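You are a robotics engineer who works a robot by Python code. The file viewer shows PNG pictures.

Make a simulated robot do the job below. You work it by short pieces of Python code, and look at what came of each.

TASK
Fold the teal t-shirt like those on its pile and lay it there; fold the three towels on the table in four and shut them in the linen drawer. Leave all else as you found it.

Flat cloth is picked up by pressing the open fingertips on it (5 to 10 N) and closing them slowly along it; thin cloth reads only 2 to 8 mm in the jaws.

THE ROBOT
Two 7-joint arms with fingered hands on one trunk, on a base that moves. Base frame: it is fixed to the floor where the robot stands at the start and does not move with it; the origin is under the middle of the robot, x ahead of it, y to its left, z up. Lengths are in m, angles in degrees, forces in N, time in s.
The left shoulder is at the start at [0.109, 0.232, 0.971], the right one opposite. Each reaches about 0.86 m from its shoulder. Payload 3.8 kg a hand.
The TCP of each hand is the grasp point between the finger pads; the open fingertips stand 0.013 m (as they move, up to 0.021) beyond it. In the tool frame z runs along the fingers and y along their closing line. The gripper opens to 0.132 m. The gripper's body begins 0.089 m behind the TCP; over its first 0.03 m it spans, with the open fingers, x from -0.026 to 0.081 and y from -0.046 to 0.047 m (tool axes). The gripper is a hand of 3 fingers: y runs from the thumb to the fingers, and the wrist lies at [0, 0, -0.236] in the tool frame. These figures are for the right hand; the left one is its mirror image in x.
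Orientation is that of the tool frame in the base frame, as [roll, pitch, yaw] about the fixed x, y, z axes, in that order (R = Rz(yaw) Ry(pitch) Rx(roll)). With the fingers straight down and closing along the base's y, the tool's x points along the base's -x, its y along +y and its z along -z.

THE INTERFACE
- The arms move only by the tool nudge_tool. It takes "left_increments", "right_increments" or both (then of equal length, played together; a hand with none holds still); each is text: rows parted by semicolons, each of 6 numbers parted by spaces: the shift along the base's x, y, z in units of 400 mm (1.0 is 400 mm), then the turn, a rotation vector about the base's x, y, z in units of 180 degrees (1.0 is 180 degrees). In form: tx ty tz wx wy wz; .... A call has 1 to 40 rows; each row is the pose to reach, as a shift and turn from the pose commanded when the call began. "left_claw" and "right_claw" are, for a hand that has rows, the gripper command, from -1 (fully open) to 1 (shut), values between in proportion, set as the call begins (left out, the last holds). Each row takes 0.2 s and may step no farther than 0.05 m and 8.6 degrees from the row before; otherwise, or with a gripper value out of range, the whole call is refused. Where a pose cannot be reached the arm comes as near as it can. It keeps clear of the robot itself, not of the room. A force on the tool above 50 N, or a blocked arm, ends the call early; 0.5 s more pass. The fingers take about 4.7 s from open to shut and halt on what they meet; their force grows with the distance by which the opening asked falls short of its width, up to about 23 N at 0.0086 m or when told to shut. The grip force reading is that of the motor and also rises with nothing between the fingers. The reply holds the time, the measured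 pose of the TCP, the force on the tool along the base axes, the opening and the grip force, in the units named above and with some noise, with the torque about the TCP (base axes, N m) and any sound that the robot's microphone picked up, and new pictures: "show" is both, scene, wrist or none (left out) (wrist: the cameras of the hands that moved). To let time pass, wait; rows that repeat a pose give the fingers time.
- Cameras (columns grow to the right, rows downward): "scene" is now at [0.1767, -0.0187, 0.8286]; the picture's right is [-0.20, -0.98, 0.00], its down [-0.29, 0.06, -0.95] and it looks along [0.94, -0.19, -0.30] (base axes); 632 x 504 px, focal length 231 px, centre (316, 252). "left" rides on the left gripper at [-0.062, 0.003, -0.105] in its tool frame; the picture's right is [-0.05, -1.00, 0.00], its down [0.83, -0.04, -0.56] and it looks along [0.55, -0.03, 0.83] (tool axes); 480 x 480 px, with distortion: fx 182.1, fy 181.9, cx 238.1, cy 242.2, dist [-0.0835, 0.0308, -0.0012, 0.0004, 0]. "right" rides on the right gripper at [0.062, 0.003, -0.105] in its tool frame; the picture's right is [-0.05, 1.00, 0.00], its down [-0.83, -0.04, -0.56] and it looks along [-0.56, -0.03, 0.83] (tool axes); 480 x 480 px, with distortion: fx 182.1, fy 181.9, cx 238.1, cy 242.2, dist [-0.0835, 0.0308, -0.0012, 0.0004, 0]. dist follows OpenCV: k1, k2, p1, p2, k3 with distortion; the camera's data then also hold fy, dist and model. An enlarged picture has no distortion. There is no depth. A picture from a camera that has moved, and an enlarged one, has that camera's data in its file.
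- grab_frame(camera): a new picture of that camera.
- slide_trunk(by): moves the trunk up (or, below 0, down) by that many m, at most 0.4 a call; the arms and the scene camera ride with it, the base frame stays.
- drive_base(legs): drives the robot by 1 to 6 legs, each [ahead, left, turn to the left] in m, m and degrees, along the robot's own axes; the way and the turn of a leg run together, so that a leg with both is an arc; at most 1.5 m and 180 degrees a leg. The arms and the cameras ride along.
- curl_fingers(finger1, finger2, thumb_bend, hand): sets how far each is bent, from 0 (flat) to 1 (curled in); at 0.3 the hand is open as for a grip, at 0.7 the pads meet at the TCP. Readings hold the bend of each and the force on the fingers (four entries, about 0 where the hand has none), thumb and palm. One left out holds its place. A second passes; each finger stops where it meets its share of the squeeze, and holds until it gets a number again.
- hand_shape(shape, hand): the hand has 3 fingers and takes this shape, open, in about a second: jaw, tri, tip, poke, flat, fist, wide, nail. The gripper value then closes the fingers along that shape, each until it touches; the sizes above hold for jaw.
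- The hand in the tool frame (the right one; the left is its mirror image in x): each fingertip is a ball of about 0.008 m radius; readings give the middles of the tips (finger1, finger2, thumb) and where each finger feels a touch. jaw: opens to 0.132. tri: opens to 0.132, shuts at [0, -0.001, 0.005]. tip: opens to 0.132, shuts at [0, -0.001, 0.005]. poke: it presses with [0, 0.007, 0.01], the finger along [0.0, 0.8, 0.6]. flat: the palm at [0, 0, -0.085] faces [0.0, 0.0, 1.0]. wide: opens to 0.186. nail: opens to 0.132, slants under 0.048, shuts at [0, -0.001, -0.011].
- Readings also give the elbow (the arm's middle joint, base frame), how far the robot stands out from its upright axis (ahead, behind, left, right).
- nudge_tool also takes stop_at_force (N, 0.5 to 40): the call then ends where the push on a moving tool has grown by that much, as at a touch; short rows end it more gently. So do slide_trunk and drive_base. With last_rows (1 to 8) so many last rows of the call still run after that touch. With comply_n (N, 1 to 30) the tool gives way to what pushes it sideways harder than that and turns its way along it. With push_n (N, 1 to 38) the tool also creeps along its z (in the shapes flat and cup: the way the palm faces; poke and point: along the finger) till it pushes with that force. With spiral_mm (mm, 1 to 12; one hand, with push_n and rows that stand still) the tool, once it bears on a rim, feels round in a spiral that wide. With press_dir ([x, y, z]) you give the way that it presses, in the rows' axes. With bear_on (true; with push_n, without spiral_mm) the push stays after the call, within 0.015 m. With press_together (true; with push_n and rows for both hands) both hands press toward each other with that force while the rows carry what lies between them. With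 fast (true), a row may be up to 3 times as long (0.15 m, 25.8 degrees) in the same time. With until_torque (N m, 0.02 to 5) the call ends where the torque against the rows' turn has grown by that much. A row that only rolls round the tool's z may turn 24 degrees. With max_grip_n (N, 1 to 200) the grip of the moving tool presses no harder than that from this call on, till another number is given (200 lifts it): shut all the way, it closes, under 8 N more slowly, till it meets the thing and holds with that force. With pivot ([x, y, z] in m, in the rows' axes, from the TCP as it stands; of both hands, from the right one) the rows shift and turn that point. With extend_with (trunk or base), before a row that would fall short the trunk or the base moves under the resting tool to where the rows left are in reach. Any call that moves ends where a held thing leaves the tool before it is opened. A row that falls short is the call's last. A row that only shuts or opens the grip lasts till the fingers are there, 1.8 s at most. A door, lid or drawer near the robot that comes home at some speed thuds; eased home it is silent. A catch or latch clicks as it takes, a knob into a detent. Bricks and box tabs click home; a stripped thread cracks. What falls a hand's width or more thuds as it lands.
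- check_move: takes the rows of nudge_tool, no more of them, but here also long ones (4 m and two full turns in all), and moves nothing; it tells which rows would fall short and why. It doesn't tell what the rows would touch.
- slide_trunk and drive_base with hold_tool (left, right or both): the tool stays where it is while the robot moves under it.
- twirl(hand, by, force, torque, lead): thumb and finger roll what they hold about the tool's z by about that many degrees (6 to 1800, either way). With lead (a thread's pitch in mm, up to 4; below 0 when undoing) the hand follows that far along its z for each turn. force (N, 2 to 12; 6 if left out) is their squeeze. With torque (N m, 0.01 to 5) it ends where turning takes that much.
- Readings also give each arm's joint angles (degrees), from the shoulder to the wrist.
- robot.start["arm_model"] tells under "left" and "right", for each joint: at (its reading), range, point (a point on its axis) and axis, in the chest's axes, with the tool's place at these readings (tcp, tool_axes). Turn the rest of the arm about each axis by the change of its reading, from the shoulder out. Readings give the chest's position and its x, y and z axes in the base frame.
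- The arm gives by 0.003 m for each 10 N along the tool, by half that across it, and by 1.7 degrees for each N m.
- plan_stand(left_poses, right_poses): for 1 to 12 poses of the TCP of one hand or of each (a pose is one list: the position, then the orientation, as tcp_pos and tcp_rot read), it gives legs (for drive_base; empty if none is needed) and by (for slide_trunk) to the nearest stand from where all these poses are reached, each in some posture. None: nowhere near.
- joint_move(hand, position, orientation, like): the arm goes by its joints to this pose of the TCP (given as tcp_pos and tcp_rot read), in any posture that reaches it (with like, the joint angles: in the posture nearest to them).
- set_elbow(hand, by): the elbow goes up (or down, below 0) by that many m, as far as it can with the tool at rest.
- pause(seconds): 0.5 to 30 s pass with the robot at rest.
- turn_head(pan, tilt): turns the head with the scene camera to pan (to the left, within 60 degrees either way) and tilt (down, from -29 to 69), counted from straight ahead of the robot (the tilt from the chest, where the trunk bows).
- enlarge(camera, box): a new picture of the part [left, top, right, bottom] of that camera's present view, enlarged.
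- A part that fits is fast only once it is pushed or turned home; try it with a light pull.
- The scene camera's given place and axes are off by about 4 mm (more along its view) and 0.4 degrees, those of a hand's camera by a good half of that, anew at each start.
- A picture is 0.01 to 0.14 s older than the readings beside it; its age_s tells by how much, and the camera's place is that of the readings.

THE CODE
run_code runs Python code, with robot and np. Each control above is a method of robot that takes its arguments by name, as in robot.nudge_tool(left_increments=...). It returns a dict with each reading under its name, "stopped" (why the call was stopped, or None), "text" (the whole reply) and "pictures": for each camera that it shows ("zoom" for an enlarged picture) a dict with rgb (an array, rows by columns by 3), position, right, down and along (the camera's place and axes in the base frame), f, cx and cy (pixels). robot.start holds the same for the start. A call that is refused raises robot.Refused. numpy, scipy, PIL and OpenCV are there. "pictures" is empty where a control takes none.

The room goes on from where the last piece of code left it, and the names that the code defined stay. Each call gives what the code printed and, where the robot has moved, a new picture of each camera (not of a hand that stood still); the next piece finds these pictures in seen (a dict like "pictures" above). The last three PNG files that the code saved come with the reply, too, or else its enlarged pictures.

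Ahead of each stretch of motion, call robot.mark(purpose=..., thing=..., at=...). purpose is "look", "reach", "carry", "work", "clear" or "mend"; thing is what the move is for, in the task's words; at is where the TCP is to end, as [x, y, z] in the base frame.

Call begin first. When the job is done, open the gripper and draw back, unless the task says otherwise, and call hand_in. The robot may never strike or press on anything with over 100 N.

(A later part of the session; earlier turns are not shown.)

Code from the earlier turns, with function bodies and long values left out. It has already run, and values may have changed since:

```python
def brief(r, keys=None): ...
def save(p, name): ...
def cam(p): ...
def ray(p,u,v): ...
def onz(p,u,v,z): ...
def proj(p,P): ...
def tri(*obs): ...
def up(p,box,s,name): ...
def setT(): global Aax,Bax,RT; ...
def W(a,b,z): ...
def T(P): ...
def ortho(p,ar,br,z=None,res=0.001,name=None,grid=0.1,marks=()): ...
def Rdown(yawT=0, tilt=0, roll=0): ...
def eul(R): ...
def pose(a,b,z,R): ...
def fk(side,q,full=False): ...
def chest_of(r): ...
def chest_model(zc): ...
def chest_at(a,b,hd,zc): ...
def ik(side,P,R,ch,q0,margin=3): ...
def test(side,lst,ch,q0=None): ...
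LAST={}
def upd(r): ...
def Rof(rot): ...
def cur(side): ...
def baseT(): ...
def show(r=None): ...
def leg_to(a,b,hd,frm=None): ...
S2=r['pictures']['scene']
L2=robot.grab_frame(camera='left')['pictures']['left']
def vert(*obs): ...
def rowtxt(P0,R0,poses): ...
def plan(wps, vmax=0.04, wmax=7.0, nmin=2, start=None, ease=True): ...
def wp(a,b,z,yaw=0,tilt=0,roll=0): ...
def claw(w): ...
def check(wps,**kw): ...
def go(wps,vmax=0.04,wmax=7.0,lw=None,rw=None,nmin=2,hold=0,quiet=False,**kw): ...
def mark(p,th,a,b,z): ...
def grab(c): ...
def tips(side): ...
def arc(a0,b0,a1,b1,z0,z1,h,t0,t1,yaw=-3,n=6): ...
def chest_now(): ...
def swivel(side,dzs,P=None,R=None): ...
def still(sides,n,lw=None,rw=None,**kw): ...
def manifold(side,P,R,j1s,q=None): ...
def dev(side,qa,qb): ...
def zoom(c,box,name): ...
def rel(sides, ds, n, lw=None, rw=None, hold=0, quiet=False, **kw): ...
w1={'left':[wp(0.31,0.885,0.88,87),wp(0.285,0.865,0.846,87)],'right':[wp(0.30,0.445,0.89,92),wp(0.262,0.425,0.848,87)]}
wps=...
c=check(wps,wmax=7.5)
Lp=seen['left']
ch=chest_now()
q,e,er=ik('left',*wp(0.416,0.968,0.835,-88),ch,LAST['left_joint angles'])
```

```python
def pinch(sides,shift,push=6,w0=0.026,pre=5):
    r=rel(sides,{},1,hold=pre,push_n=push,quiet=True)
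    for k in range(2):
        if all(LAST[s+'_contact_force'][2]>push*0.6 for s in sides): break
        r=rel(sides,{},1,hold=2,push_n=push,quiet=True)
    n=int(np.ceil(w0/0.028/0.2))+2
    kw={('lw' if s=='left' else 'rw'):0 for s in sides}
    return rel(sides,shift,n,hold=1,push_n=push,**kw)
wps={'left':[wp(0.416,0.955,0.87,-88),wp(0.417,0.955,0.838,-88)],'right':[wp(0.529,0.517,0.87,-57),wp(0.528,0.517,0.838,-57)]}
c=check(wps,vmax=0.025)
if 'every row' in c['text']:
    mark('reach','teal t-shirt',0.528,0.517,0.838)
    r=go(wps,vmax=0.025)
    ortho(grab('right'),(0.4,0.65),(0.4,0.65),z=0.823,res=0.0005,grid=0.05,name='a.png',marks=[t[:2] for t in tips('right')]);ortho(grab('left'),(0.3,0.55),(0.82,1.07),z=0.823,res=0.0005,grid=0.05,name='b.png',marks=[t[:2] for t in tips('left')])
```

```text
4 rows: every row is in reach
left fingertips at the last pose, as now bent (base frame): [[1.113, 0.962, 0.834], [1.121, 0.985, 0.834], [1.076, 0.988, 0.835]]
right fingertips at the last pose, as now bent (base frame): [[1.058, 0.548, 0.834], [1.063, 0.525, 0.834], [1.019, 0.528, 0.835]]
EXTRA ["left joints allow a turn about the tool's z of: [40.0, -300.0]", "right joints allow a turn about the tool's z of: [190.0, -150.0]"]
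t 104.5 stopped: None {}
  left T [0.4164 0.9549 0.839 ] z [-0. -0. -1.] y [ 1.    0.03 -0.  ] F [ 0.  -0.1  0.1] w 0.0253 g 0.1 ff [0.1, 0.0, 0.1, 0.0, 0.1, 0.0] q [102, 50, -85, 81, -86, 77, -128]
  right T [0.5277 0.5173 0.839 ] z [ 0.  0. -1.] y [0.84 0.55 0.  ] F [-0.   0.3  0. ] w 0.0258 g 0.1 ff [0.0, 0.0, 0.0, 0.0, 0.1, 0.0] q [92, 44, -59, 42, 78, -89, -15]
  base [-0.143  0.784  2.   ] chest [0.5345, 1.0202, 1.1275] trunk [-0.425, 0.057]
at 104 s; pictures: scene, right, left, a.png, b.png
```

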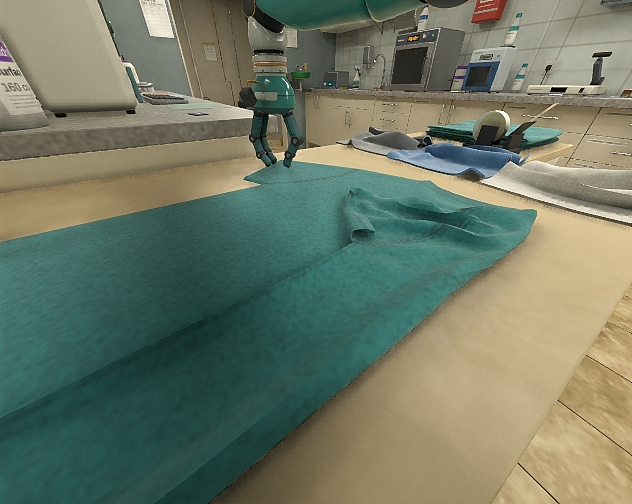

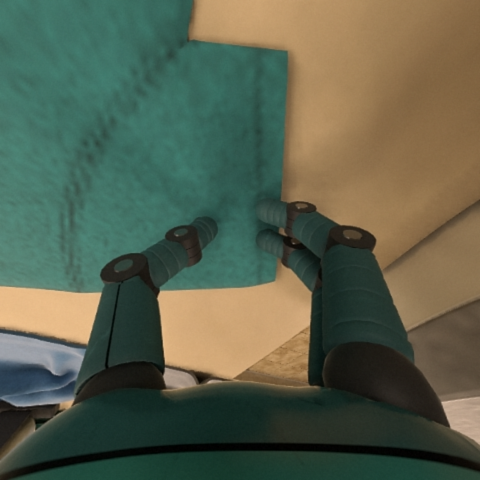

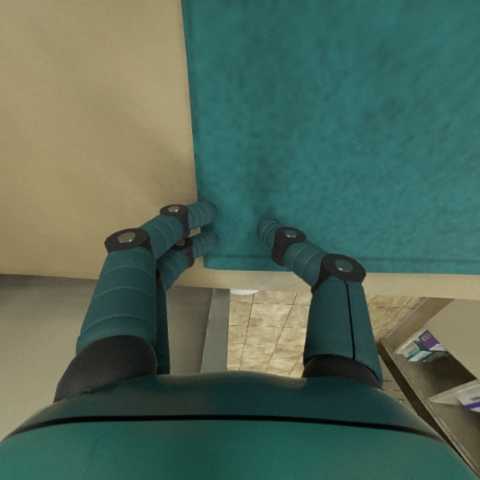

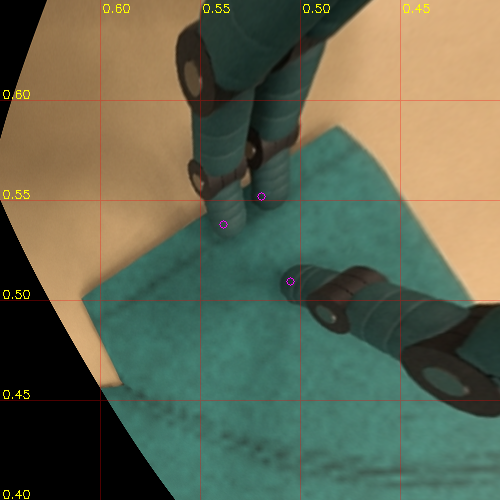

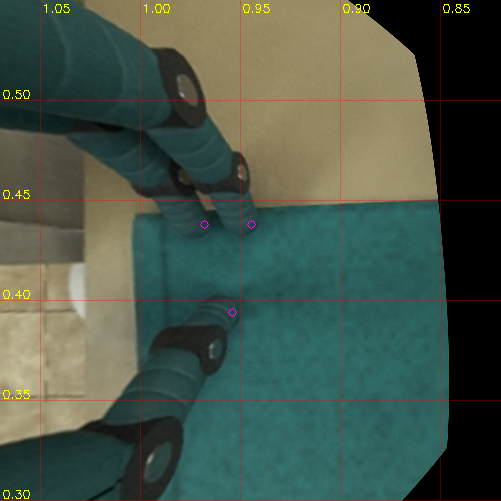

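```python
mark('work','teal t-shirt',0.211,0.502,0.862)
r=pinch(['left','right'],{'left':(-0.010,0,0),'right':(-0.008,-0.005,0)})
wps={'left':[wp(0.402,0.955,0.855,-88,0,5),wp(0.388,0.955,0.875,-88,0,14)],'right':[wp(0.503,0.511,0.885,-62,0,3),wp(0.42,0.508,0.955,-80,0,8)]}
c=check(wps,vmax=0.025)
if 'every row' in c['text']:
    r=go(wps,vmax=0.025)
```

```text
EXTRA ['left_mean force: [0.27, 0.11, 3.99]', 'right_mean force: [0.3, -0.02, 3.47]']
t 108.3 stopped: None {}
  left T [0.4065 0.9544 0.8333] z [ 0. -0. -1.] y [1.   0.03 0.  ] F [ 0.9 -0.5  5.5] w 0.0 g 22.9 ff [0.0, 0.0, 0.0, 0.0, 0.0, 0.0] q [102, 51, -86, 84, -87, 76, -126]
  right T [0.5194 0.5132 0.8321] z [ 0.  0. -1.] y [0.84 0.55 0.  ] F [-0.   0.3  6.1] w 0.0 g 23.2 ff [0.1, 0.0, 0.0, 0.0, 0.0, 0.0] q [90, 46, -58, 46, 78, -88, -13]
  base [-0.143  0.784  2.   ] chest [0.5337, 1.0205, 1.1278] trunk [-0.425, 0.057]
8 rows: every row is in reach
left fingertips at the last pose, as now bent (base frame): [[1.075, 0.977, 0.868], [1.082, 1.0, 0.869], [1.064, 0.993, 0.865]]
right fingertips at the last pose, as now bent (base frame): [[0.945, 0.572, 0.946], [0.939, 0.549, 0.947], [0.931, 0.563, 0.946]]
EXTRA ["left joints allow a turn about the tool's z of: [60.0, -300.0]", "right joints allow a turn about the tool's z of: [140.0, -200.0]"]
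t 110.6 stopped: None {}
  left T [0.3874 0.955  0.8729] z [ 0.25  0.01 -0.97] y [0.97 0.03 0.25] F [ 0.2 -0.7  0.6] w 0.0 g 23.0 ff [0.1, 0.1, 0.0, 0.0, 0.1, 0.0] q [105, 60, -86, 106, -101, 72, -109]
  right T [0.4199 0.507  0.952 ] z [ 0.14  0.03 -0.99] y [0.98 0.17 0.14] F [-0.2  0.7  0. ] w 0.0 g 22.6 ff [0.1, 0.0, 0.0, 0.0, 0.0, 0.0] q [84, 72, -48, 95, 85, -95, 34]
  base [-0.143  0.784  2.   ] chest [0.5345, 1.0201, 1.1276] trunk [-0.425, 0.057]
at 111 s; pictures: scene, right, left
```

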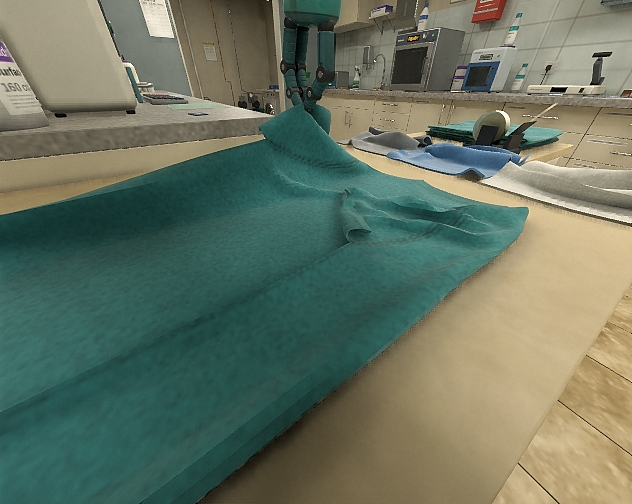

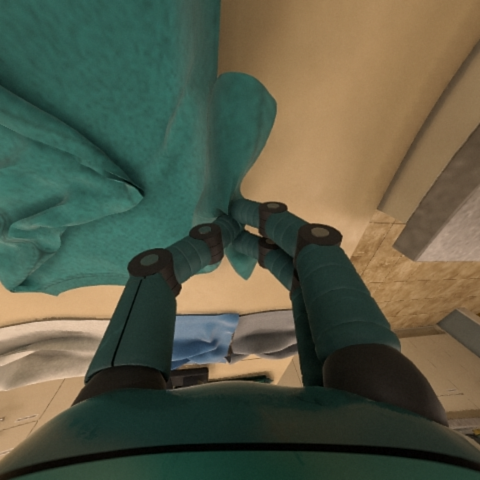

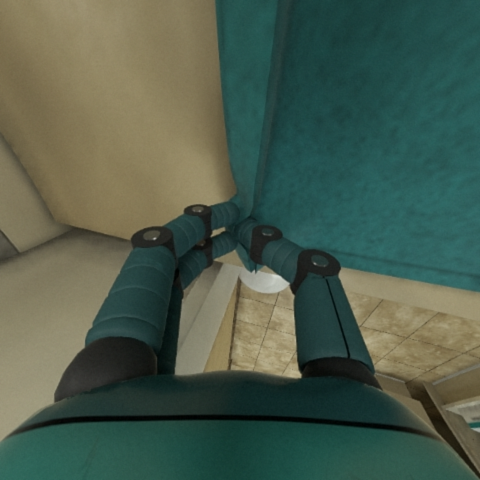

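```python
r=upd(robot.drive_base(legs=[[-0.085,0,0]])); show(r)
ortho(grab('right'),(0.0,0.5),(0.2,0.8),z=0.825,res=0.0007,grid=0.05,name='a.png');ortho(grab('left'),(0.0,0.5),(0.6,1.1),z=0.825,res=0.0007,grid=0.05,name='b.png');ortho(grab('scene'),(0.0,0.6),(0.2,1.05),z=0.823,name='c.png');
```

```text
t 112.7 stopped: None {}
  left T [0.3006 0.9514 0.873 ] z [ 0.25  0.01 -0.97] y [0.97 0.03 0.25] F [ 0.7 -0.2  0.5] w 0.0 g 22.9 ff [0.1, 0.0, 0.0, 0.0, 0.1, 0.1] q [105, 60, -86, 106, -101, 72, -109]
  right T [0.3321 0.5029 0.9526] z [ 0.14  0.03 -0.99] y [0.98 0.17 0.14] F [-0.1  0.7  0.3] w 0.0 g 23.0 ff [0.1, 0.0, 0.1, 0.1, 0.0, 0.0] q [84, 72, -48, 95, 85, -95, 33]
  base [-0.231  0.782  1.9  ] chest [0.4518, 1.0494, 1.1281] trunk [-0.425, 0.057]
at 113 s; pictures: scene, right, left, a.png, b.png, c.png
```

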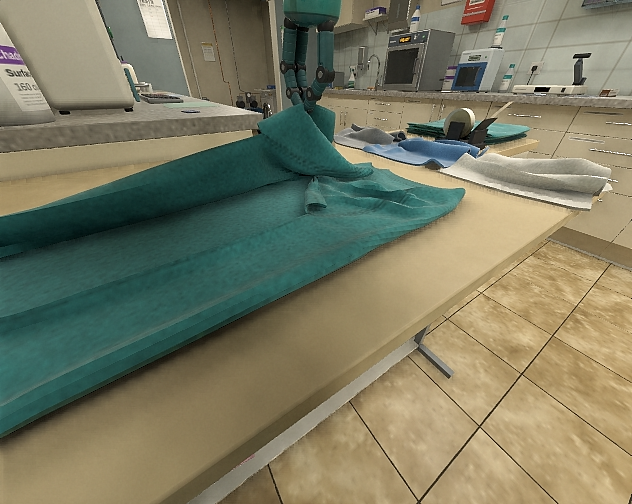

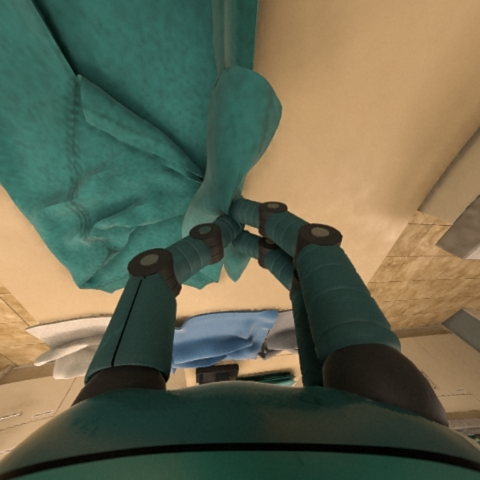

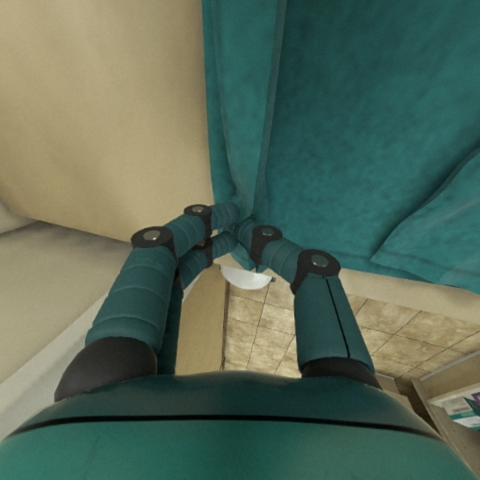

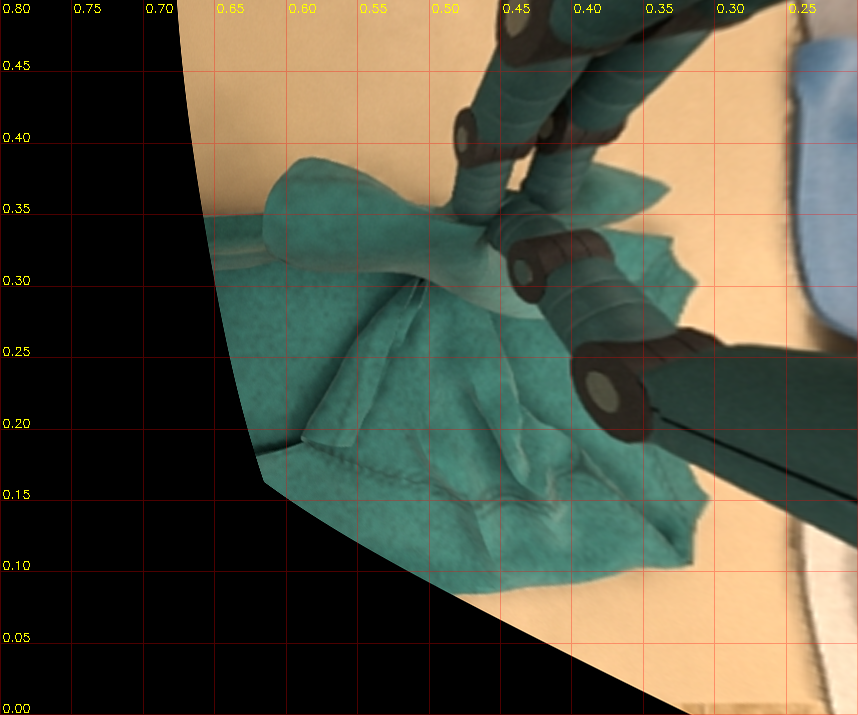

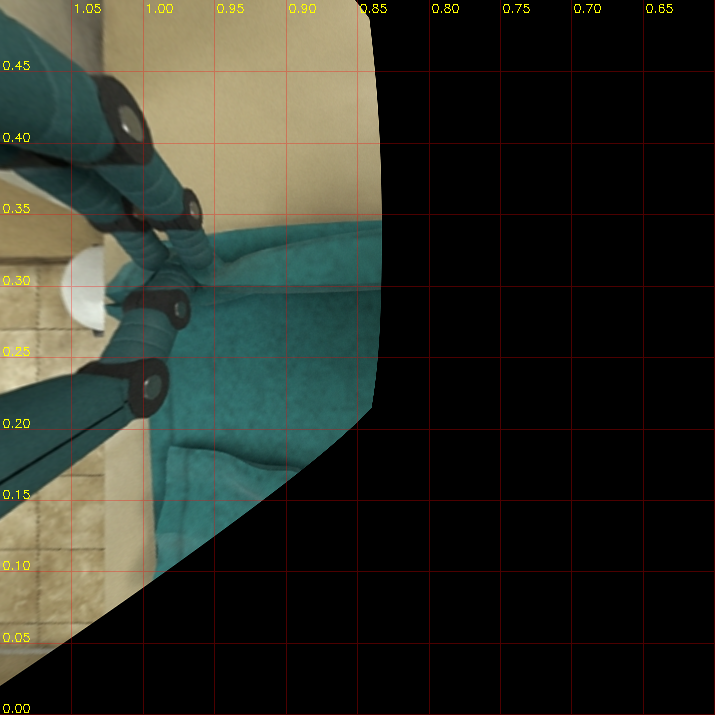

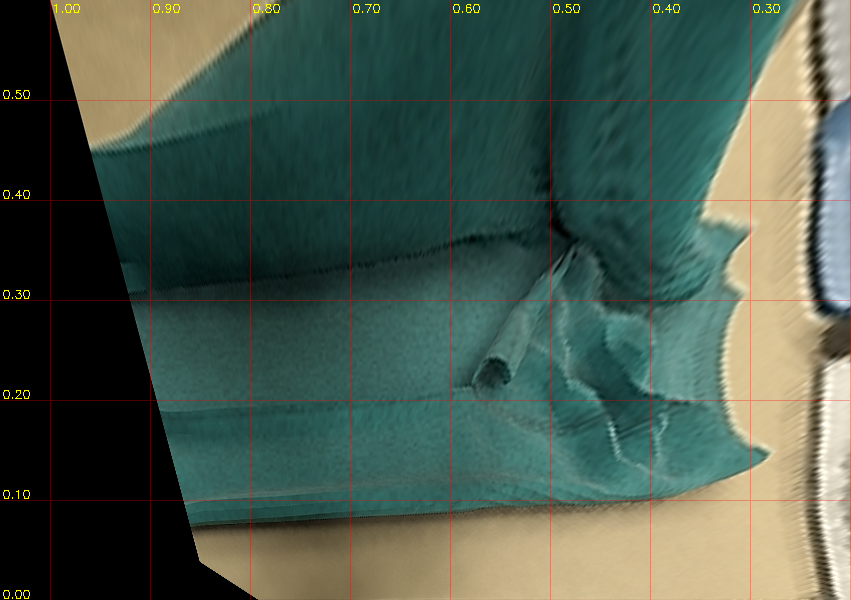

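```python
for rl,rr in ((62,45),(55,35),(45,25)):
    wps={'left':[wp(0.29,0.952,0.868,-88,0,(14+rl)/2),wp(0.277,0.952,0.852,-88,0,rl)],'right':[wp(0.285,0.497,0.915,-100,0,(8+rr)/2),wp(0.218,0.493,0.864,-118,0,rr)]}
    c=check(wps,vmax=0.025)
    if 'every row' in c['text']:
        r=go(wps,vmax=0.025)
        ortho(grab('right'),(0.0,0.5),(0.2,0.8),z=0.828,res=0.0007,grid=0.05,name='a.png');ortho(grab('left'),(0.0,0.5),(0.6,1.1),z=0.828,res=0.0007,grid=0.05,name='b.png');break
```

```text
9 rows: left hand would fall short: row 9 (row 9: joint 3, 5 at its end (1 is at the shoulder); short by 0.004 m and 3.0 degrees; another posture of the arm reaches the last pose; with extend_with the robot looks for a place from which the rows are in reach)
left fingertips at the last pose, as now bent (base frame): [[0.97, 1.014, 0.855], [0.978, 1.037, 0.855], [0.967, 1.028, 0.843]]
right fingertips at the last pose, as now bent (base frame): [[0.759, 0.624, 0.863], [0.74, 0.61, 0.863], [0.744, 0.623, 0.855]]
8 rows: every row is in reach
left fingertips at the last pose, as now bent (base frame): [[0.971, 1.014, 0.854], [0.979, 1.036, 0.854], [0.966, 1.028, 0.843]]
right fingertips at the last pose, as now bent (base frame): [[0.759, 0.624, 0.861], [0.74, 0.61, 0.862], [0.743, 0.624, 0.855]]
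EXTRA ["left joints allow a turn about the tool's z of: [150.0, -210.0]", "right joints allow a turn about the tool's z of: [90.0, -310.0]"]
t 116.6 stopped: None {}
  left T [0.2779 0.952  0.8515] z [ 0.82  0.03 -0.57] y [0.57 0.02 0.82] F [ 0.6 -0.8  1.6] w 0.0 g 22.4 ff [0.1, 0.0, 0.0, 0.0, 0.0, 0.0] q [132, 38, -144, 131, -163, 73, -25]
  right T [0.2185 0.4922 0.8639] z [ 0.5  -0.27 -0.82] y [ 0.73 -0.38  0.57] F [0.3 0.6 0.3] w 0.0 g 22.5 ff [0.0, 0.0, 0.1, 0.0, 0.0, 0.1] q [62, 79, -52, 140, 43, -96, 105]
  base [-0.231  0.782  1.9  ] chest [0.4526, 1.0491, 1.1273] trunk [-0.425, 0.057]
at 117 s; pictures: scene, right, left, a.png, b.png
```

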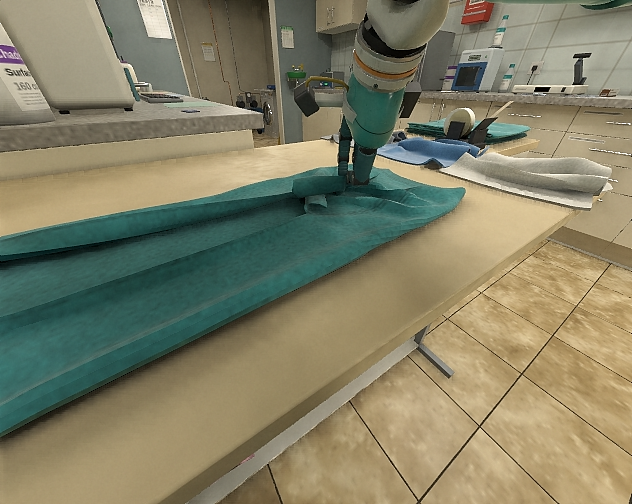

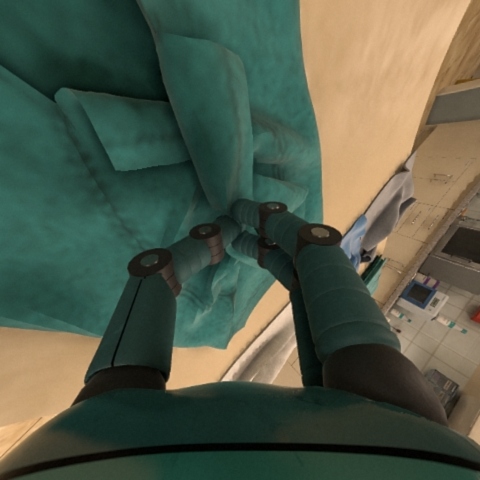

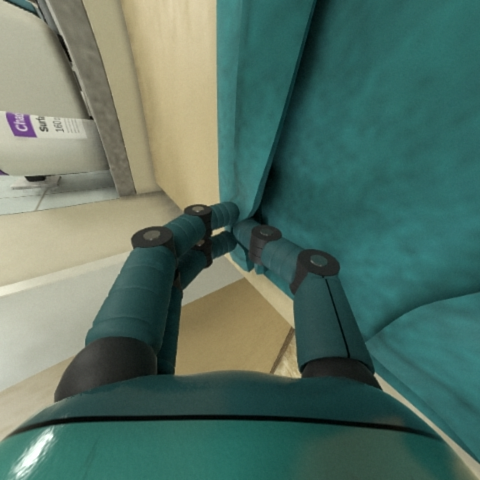

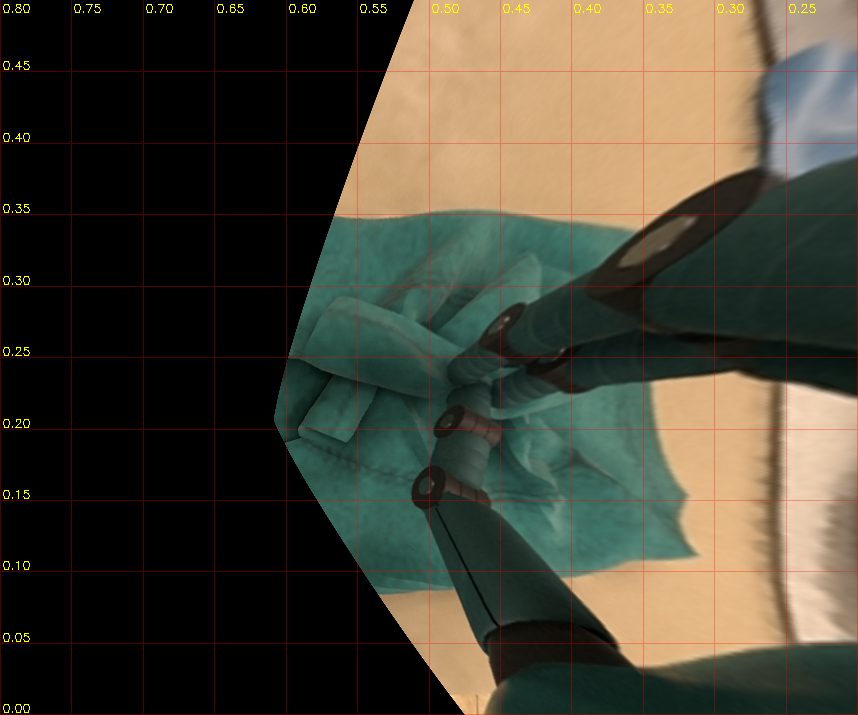

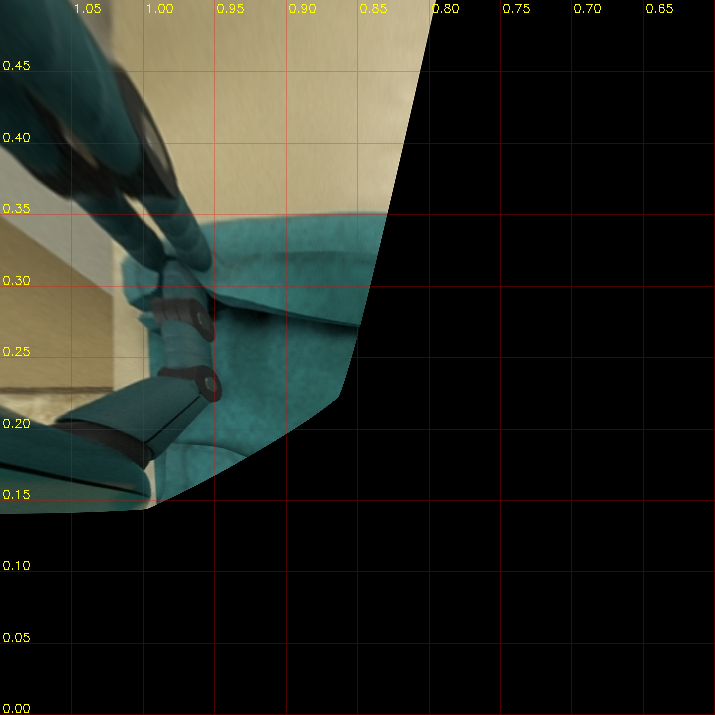

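```python
wps={'left':[wp(0.276,0.952,0.858,-88,0,45),wp(0.277,0.957,0.864,-88,0,18),wp(0.279,0.962,0.852,-88,0,-8)],'right':[wp(0.22,0.494,0.868,-118,0,28),wp(0.238,0.505,0.875,-116,0,10),wp(0.256,0.52,0.858,-114,0,-8)]}
c=check(wps,vmax=0.01,wmax=5)
if 'every row' in c['text']:
    mark('clear','teal t-shirt',0.256,0.52,0.858)
    r=go(wps,vmax=0.01,wmax=5,lw=0.075,rw=0.075)
    ortho(grab('right'),(0.0,0.5),(0.2,0.8),z=0.835,res=0.0007,grid=0.05,name='a.png',marks=[t[:2] for t in tips('right')]);ortho(grab('left'),(0.1,0.45),(0.75,1.1),z=0.832,res=0.0007,grid=0.05,name='b.png',marks=[t[:2] for t in tips('left')])
```

```text
13 rows: every row is in reach
left fingertips at the last pose, as now bent (base frame): [[0.974, 1.023, 0.846], [0.982, 1.046, 0.846], [0.966, 1.039, 0.849]]
right fingertips at the last pose, as now bent (base frame): [[0.801, 0.64, 0.851], [0.783, 0.624, 0.853], [0.785, 0.64, 0.855]]
EXTRA ["left joints allow a turn about the tool's z of: [40.0, -320.0]", "right joints allow a turn about the tool's z of: [100.0, -240.0]"]
t 120.6 stopped: None {}
  left T [0.2791 0.9625 0.8517] z [-0.14 -0.01 -0.99] y [ 0.99  0.03 -0.14] F [ 0.1 -0.1 -0.1] w 0.0765 g 0.0 ff [0.0, 0.0, 0.0, 0.0, 0.0, 0.0] q [122, 51, -116, 87, -60, 64, -133]
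  right T [0.2565 0.5207 0.8582] z [-0.13  0.05 -0.99] y [ 0.9  -0.4  -0.14] F [0.  0.2 0.1] w 0.0746 g 0.1 ff [0.1, 0.0, 0.0, 0.1, 0.0, 0.0] q [73, 68, -48, 99, 89, -96, 71]
  base [-0.231  0.782  1.9  ] chest [0.452, 1.0493, 1.129] trunk [-0.425, 0.057]
at 121 s; pictures: scene, right, left, a.png, b.png
```

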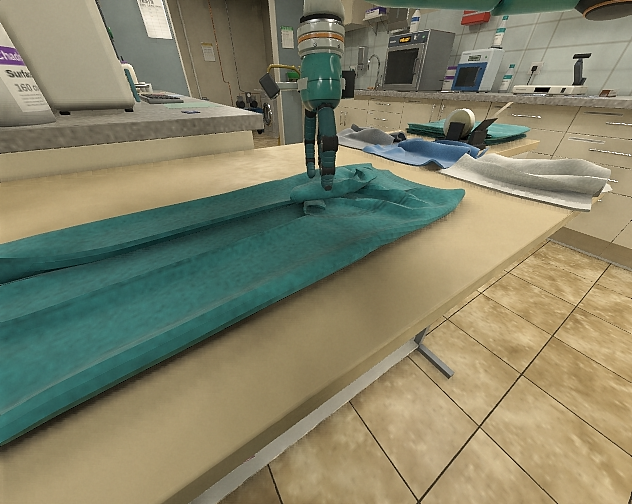

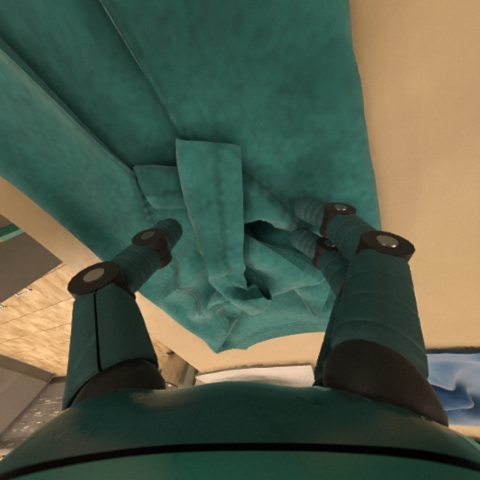

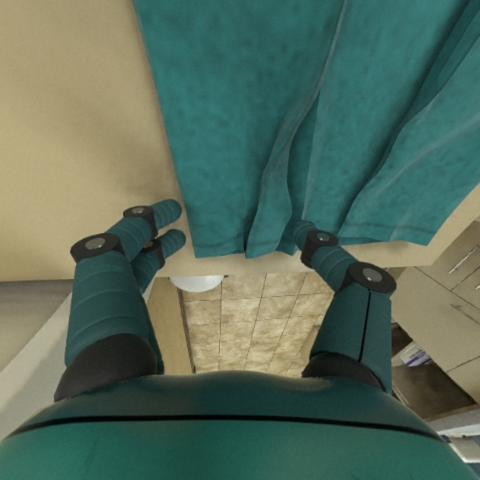

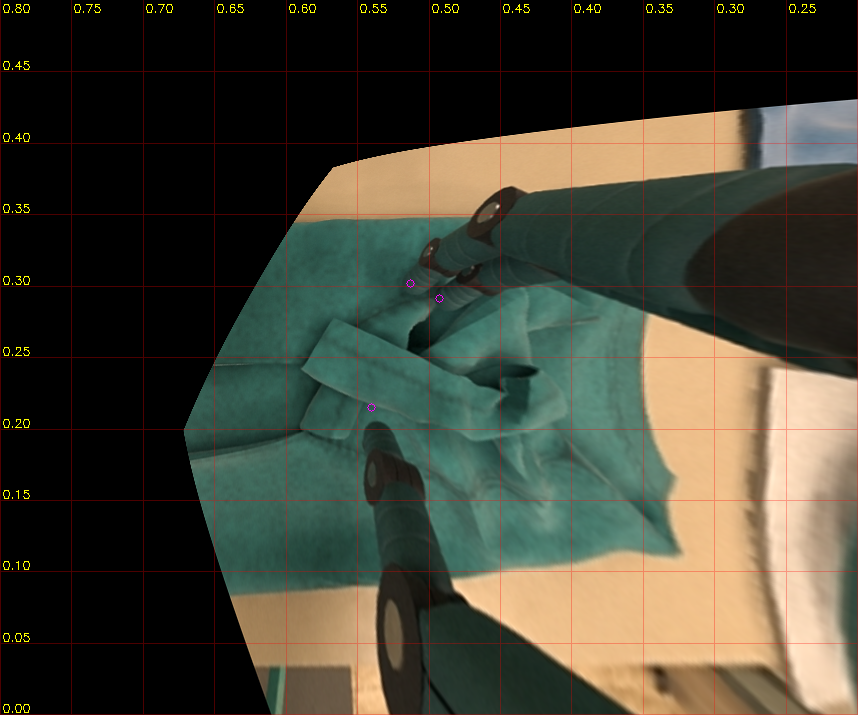

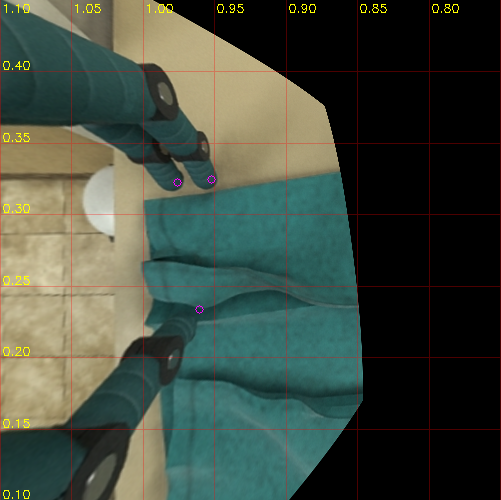

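```python
wps={'left':[wp(0.25,0.964,0.852,-88,0,-10),wp(0.21,0.964,0.852,-88,0,-12),wp(0.165,0.963,0.853,-88,0,-12),wp(0.17,0.955,0.93,-88,0,-6)],'right':[wp(0.23,0.525,0.86,-114,0,-10),wp(0.18,0.538,0.862,-114,0,-12),wp(0.125,0.553,0.86,-112,0,-12),wp(0.15,0.54,0.95,-105,0,-8)]}
c=check(wps,vmax=0.017)
if 'every row' in c['text']:
    mark('work','teal t-shirt',0.125,0.553,0.86)
    r=go(wps,vmax=0.017)
    ortho(grab('right'),(0.0,0.5),(0.2,0.8),z=0.83,res=0.0007,grid=0.05,name='a.png');ortho(grab('left'),(0.0,0.5),(0.6,1.1),z=0.826,res=0.0007,grid=0.05,name='b.png');Zc=zoom('scene',[220,110,500,310],'c.png')
```

```text
19 rows: every row is in reach
left fingertips at the last pose, as now bent (base frame): [[0.906, 1.043, 0.92], [0.913, 1.066, 0.919], [0.824, 1.085, 0.931]]
right fingertips at the last pose, as now bent (base frame): [[0.741, 0.674, 0.938], [0.726, 0.656, 0.938], [0.661, 0.719, 0.952]]
EXTRA ["left joints allow a turn about the tool's z of: [60.0, -300.0]", "right joints allow a turn about the tool's z of: [90.0, -250.0]"]
t 124.8 stopped: None {}
  left T [0.1694 0.9546 0.9302] z [-0.1  -0.01 -0.99] y [ 0.99  0.03 -0.1 ] F [-0.4 -0.1 -0.3] w 0.0767 g 0.0 ff [0.0, 0.0, 0.1, 0.1, 0.0, 0.1] q [138, 64, -118, 118, -63, 63, -116]
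  right T [0.1496 0.54   0.9497] z [-0.14  0.04 -0.99] y [ 0.96 -0.26 -0.14] F [0.3 0.2 0.3] w 0.075 g 0.0 ff [0.0, 0.1, 0.0, 0.0, 0.0, 0.0] q [75, 80, -40, 124, 104, -101, 80]
  base [-0.231  0.782  1.9  ] chest [0.4525, 1.0494, 1.1276] trunk [-0.425, 0.057]
at 125 s; pictures: scene, right, left, a.png, b.png, c.png
```

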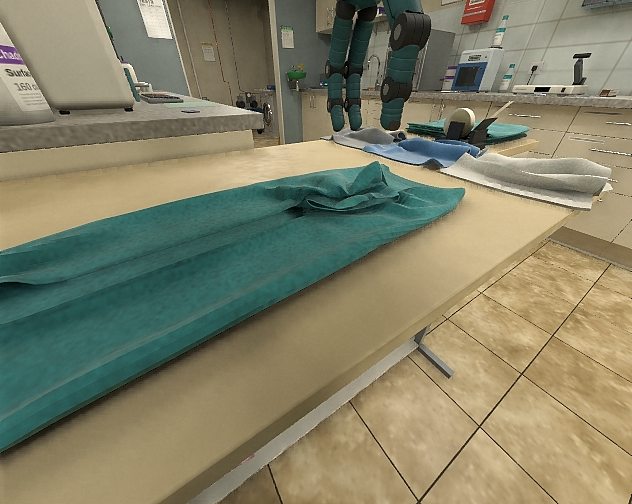

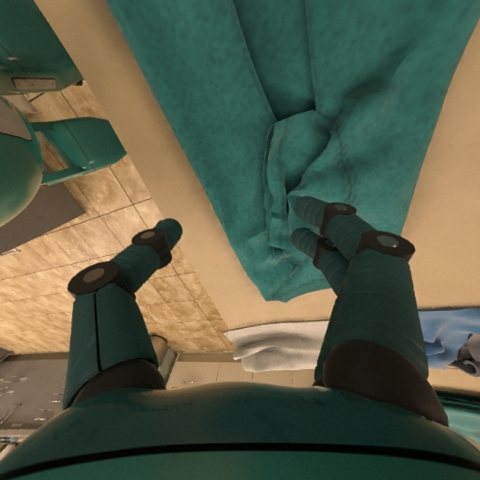

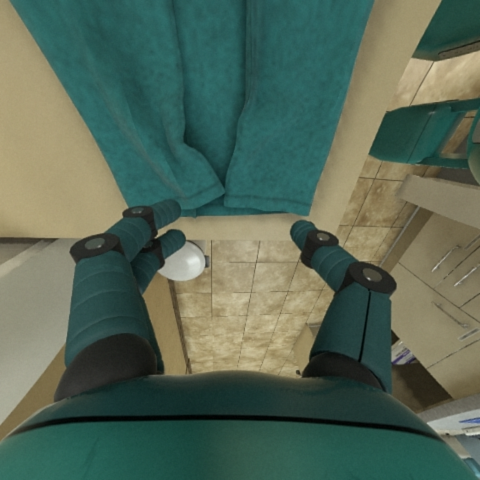

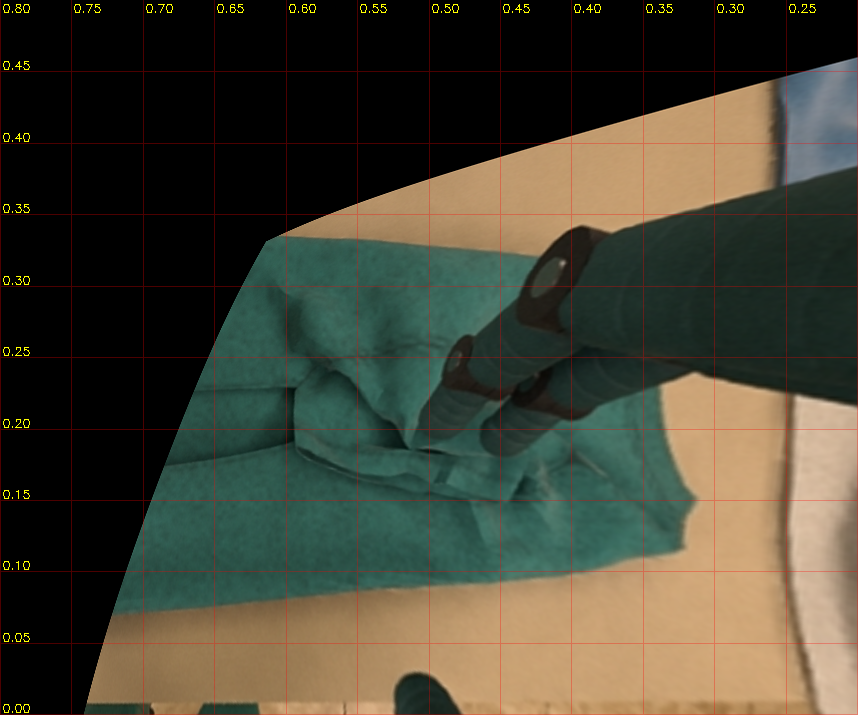

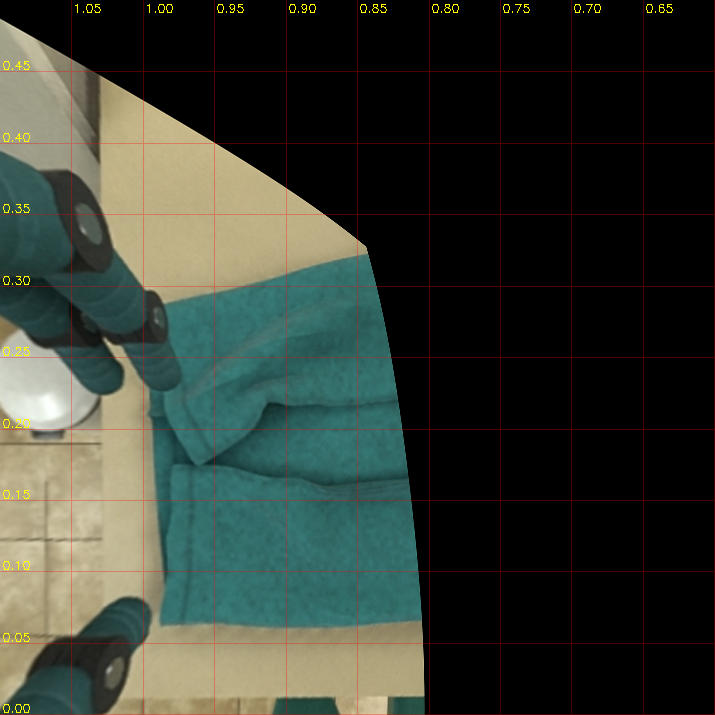

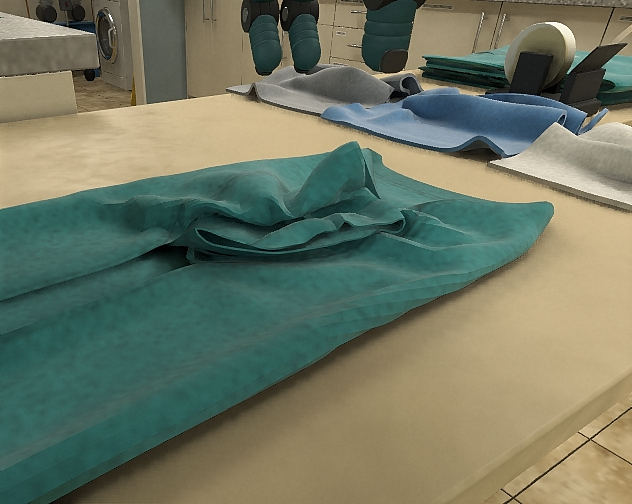

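```python
Zr=zoom('right',[220,180,400,320],'a.png'); Zs=zoom('scene',[280,140,480,250],'b.png'); Zl=zoom('left',[80,60,330,260],'c.png')
```

```text
at 125 s; pictures: a.png, b.png, c.png
```

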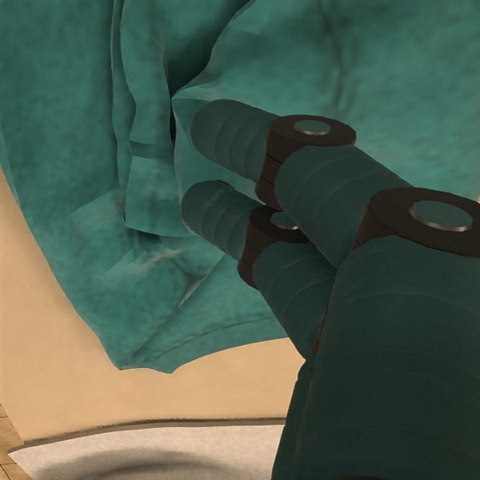

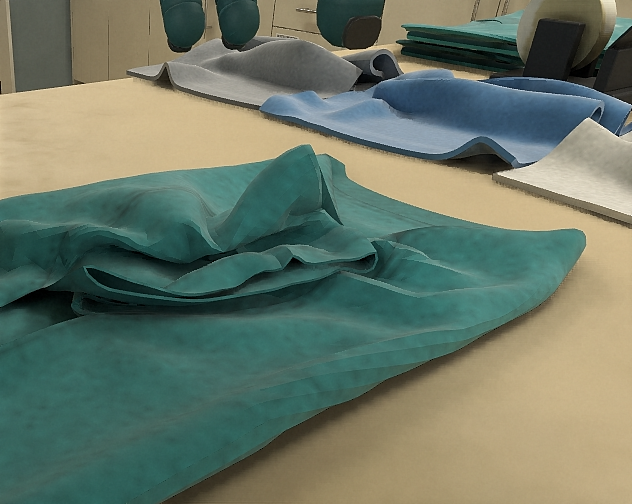

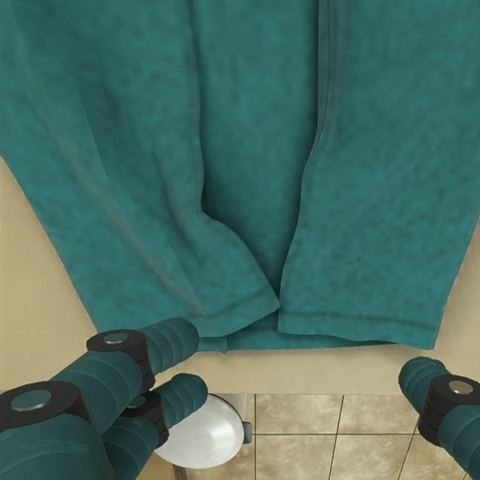

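```python
mark('mend','teal t-shirt',0.24,0.43,0.93)
r=go({'left':[wp(0.232,0.95,0.875,-88)],'right':[wp(0.245,0.43,0.925,-90)]},vmax=0.025,lw=0.04,rw=0.06)
Rp=grab('right');Sp=grab('scene')
ortho(Rp,(0.05,0.42),(0.25,0.65),z=0.835,res=0.0005,grid=0.05,name='a.png',marks=[t[:2] for t in tips('right')]);ortho(grab('left'),(0.1,0.4),(0.78,1.05),z=0.83,res=0.0005,grid=0.05,name='b.png',marks=[t[:2] for t in tips('left')]); Zr=zoom('right',[120,60,380,320],'c.png')
```

```text
EXTRA ["left joints allow a turn about the tool's z of: [60.0, -300.0]", "right joints allow a turn about the tool's z of: [130.0, -210.0]"]
t 126.7 stopped: None {}
  left T [0.2321 0.9493 0.8747] z [-0.01 -0.   -1.  ] y [ 1.    0.03 -0.01] F [ 0.2 -0.1  0.1] w 0.0393 g 0.0 ff [0.0, 0.0, 0.0, 0.0, 0.0, 0.0] q [131, 57, -120, 108, -70, 56, -117]
  right T [0.2455 0.4297 0.9249] z [ 0.  0. -1.] y [ 1. -0.  0.] F [-0.2  0.3  0.1] w 0.0597 g 0.0 ff [0.0, 0.0, 0.0, 0.1, 0.0, 0.0] q [68, 85, -39, 105, 92, -95, 40]
  base [-0.231  0.782  1.9  ] chest [0.4527, 1.0494, 1.1277] trunk [-0.425, 0.057]
at 127 s; pictures: scene, right, left, a.png, b.png, c.png
```

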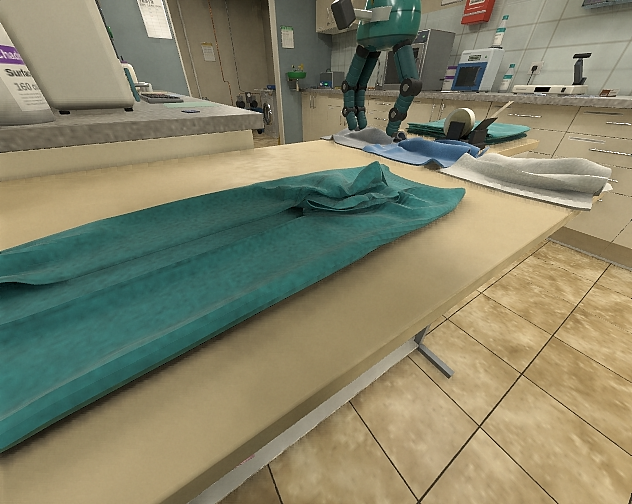

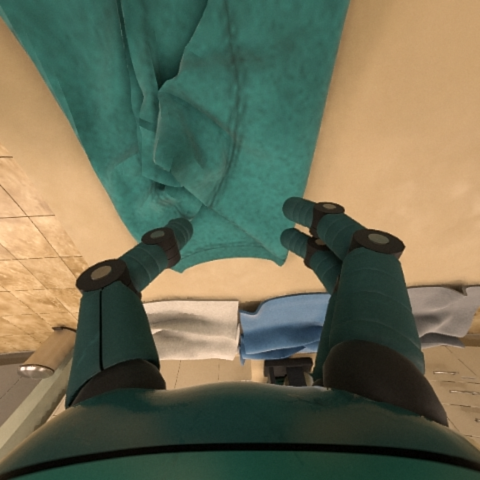

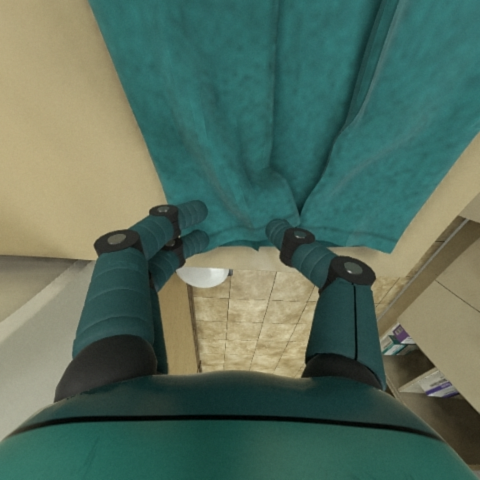

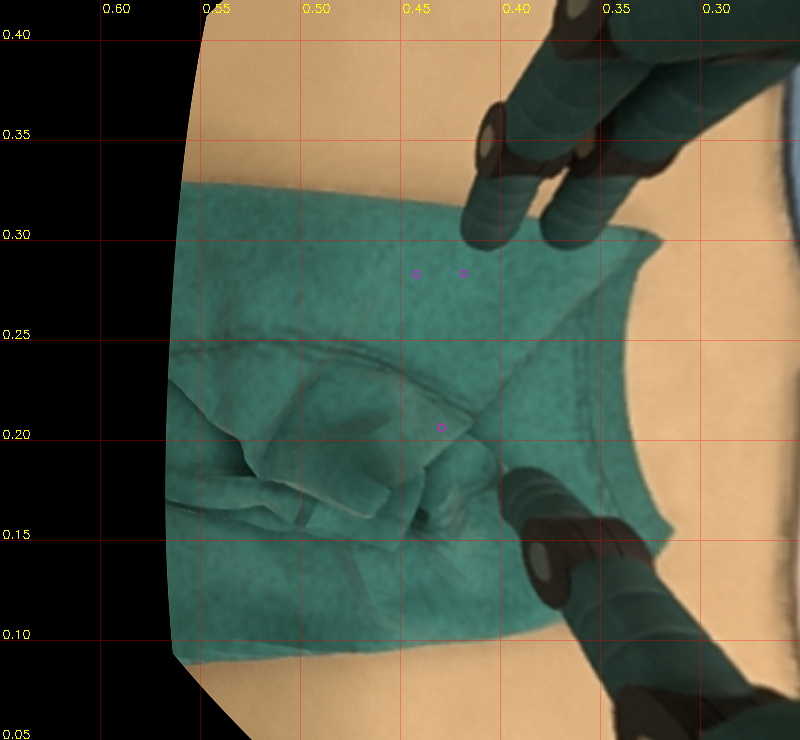

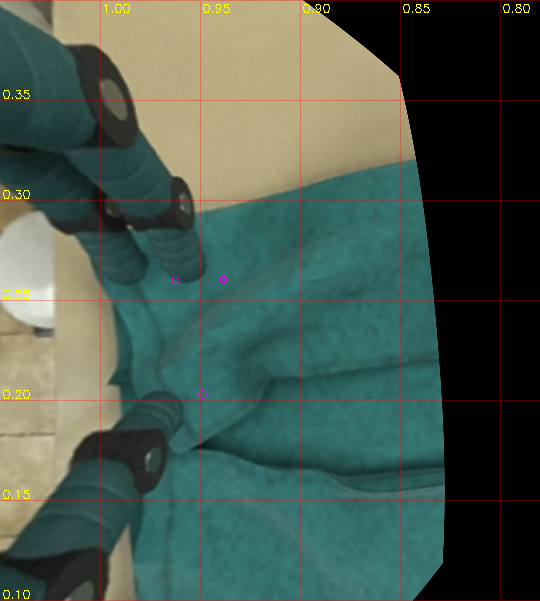

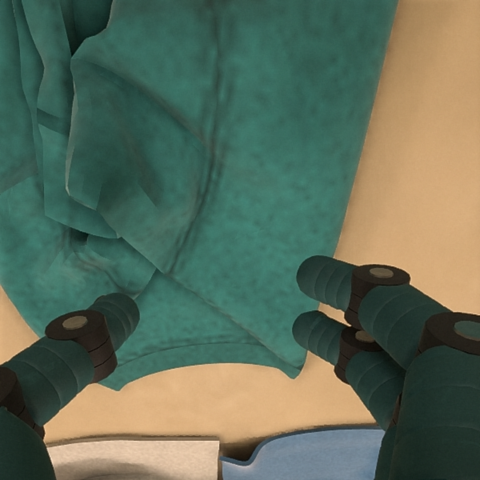

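```python
for n,obs in dict(pk=((Zs,305,147),(Zr,69,190)),pk2=((Zs,305,147),(Zr,76,55)),pk3=((Zs,215,243),(Zr,76,55)),seam=((Zs,343,224),(Zr,168,273)),cuffL=((Zs,84,268),(Rp,146,0)),cuffT=((Zs,376,256),(Zr,46,218)),neckF=((Zs,335,157),(Zr,295,378))).items():
    X,e=tri(*obs); print(n,T(X).round(3),e)
Zs2=zoom('scene',[335,150,425,222],'a.png')
```

```text
pk [0.187 0.474 0.888] [0.0016, 0.0016]
pk2 [0.189 0.501 0.89 ] [0.0181, 0.0181]
pk3 [0.19  0.521 0.851] [0.0016, 0.0016]
seam [0.211 0.412 0.832] [0.0003, 0.0003]
cuffL [0.198 0.574 0.846] [0.0127, 0.0127]
cuffT [0.151 0.454 0.844] [0.0018, 0.0018]
neckF [0.302 0.319 0.834] [0.0014, 0.0014]
at 127 s; pictures: a.png
```

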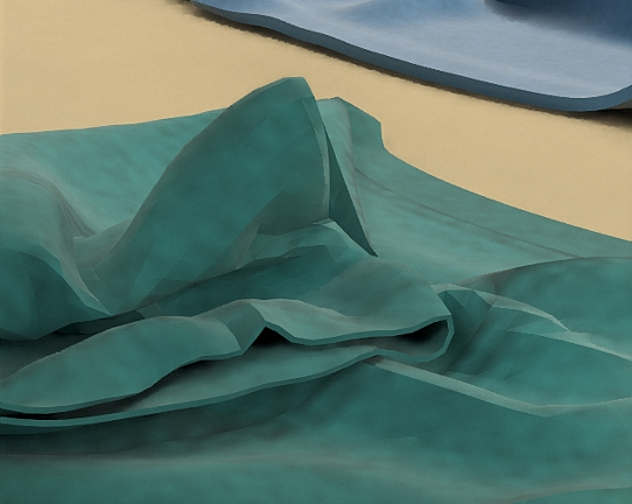

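```python
mark('mend','teal t-shirt',0.192,0.474,0.874)
r=go({'left':[wp(0.229,0.948,0.858,-88),wp(0.227,0.948,0.841,-88)],'right':[wp(0.197,0.472,0.915,-90),wp(0.193,0.474,0.874,-90)]},vmax=0.02,rw=0.05,quiet=True)
r=still(['left','right'],6,lw=0,rw=0)
Zr=zoom('right',[120,100,380,330],'a.png');Zl=zoom('left',[120,100,380,330],'b.png');Zs=zoom('scene',[280,120,480,250],'c.png')
```

```text
EXTRA ["left joints allow a turn about the tool's z of: [60.0, -300.0]", "right joints allow a turn about the tool's z of: [120.0, -220.0]"]
EXTRA ['left_mean force: [-0.29, -0.45, 0.31]', 'right_mean force: [0.1, 0.21, 0.21]']
t 133.1 stopped: None {}
  left T [0.2273 0.9483 0.8415] z [ 0.  0. -1.] y [1.   0.04 0.  ] F [-0.  -0.5  0.5] w 0.0 g 22.6 ff [0.1, 0.0, 0.0, 0.0, 0.1, 0.0] q [128, 55, -122, 109, -75, 52, -113]
  right T [0.193  0.4745 0.8738] z [ 0.  0. -1.] y [ 1. -0.  0.] F [0.1 0.1 0.2] w 0.0 g 22.8 ff [0.0, 0.1, 0.0, 0.1, 0.0, 0.0] q [61, 85, -40, 120, 88, -89, 52]
  base [-0.231  0.782  1.9  ] chest [0.4526, 1.0494, 1.1277] trunk [-0.425, 0.057]
at 134 s; pictures: scene, right, left, a.png, b.png, c.png
```

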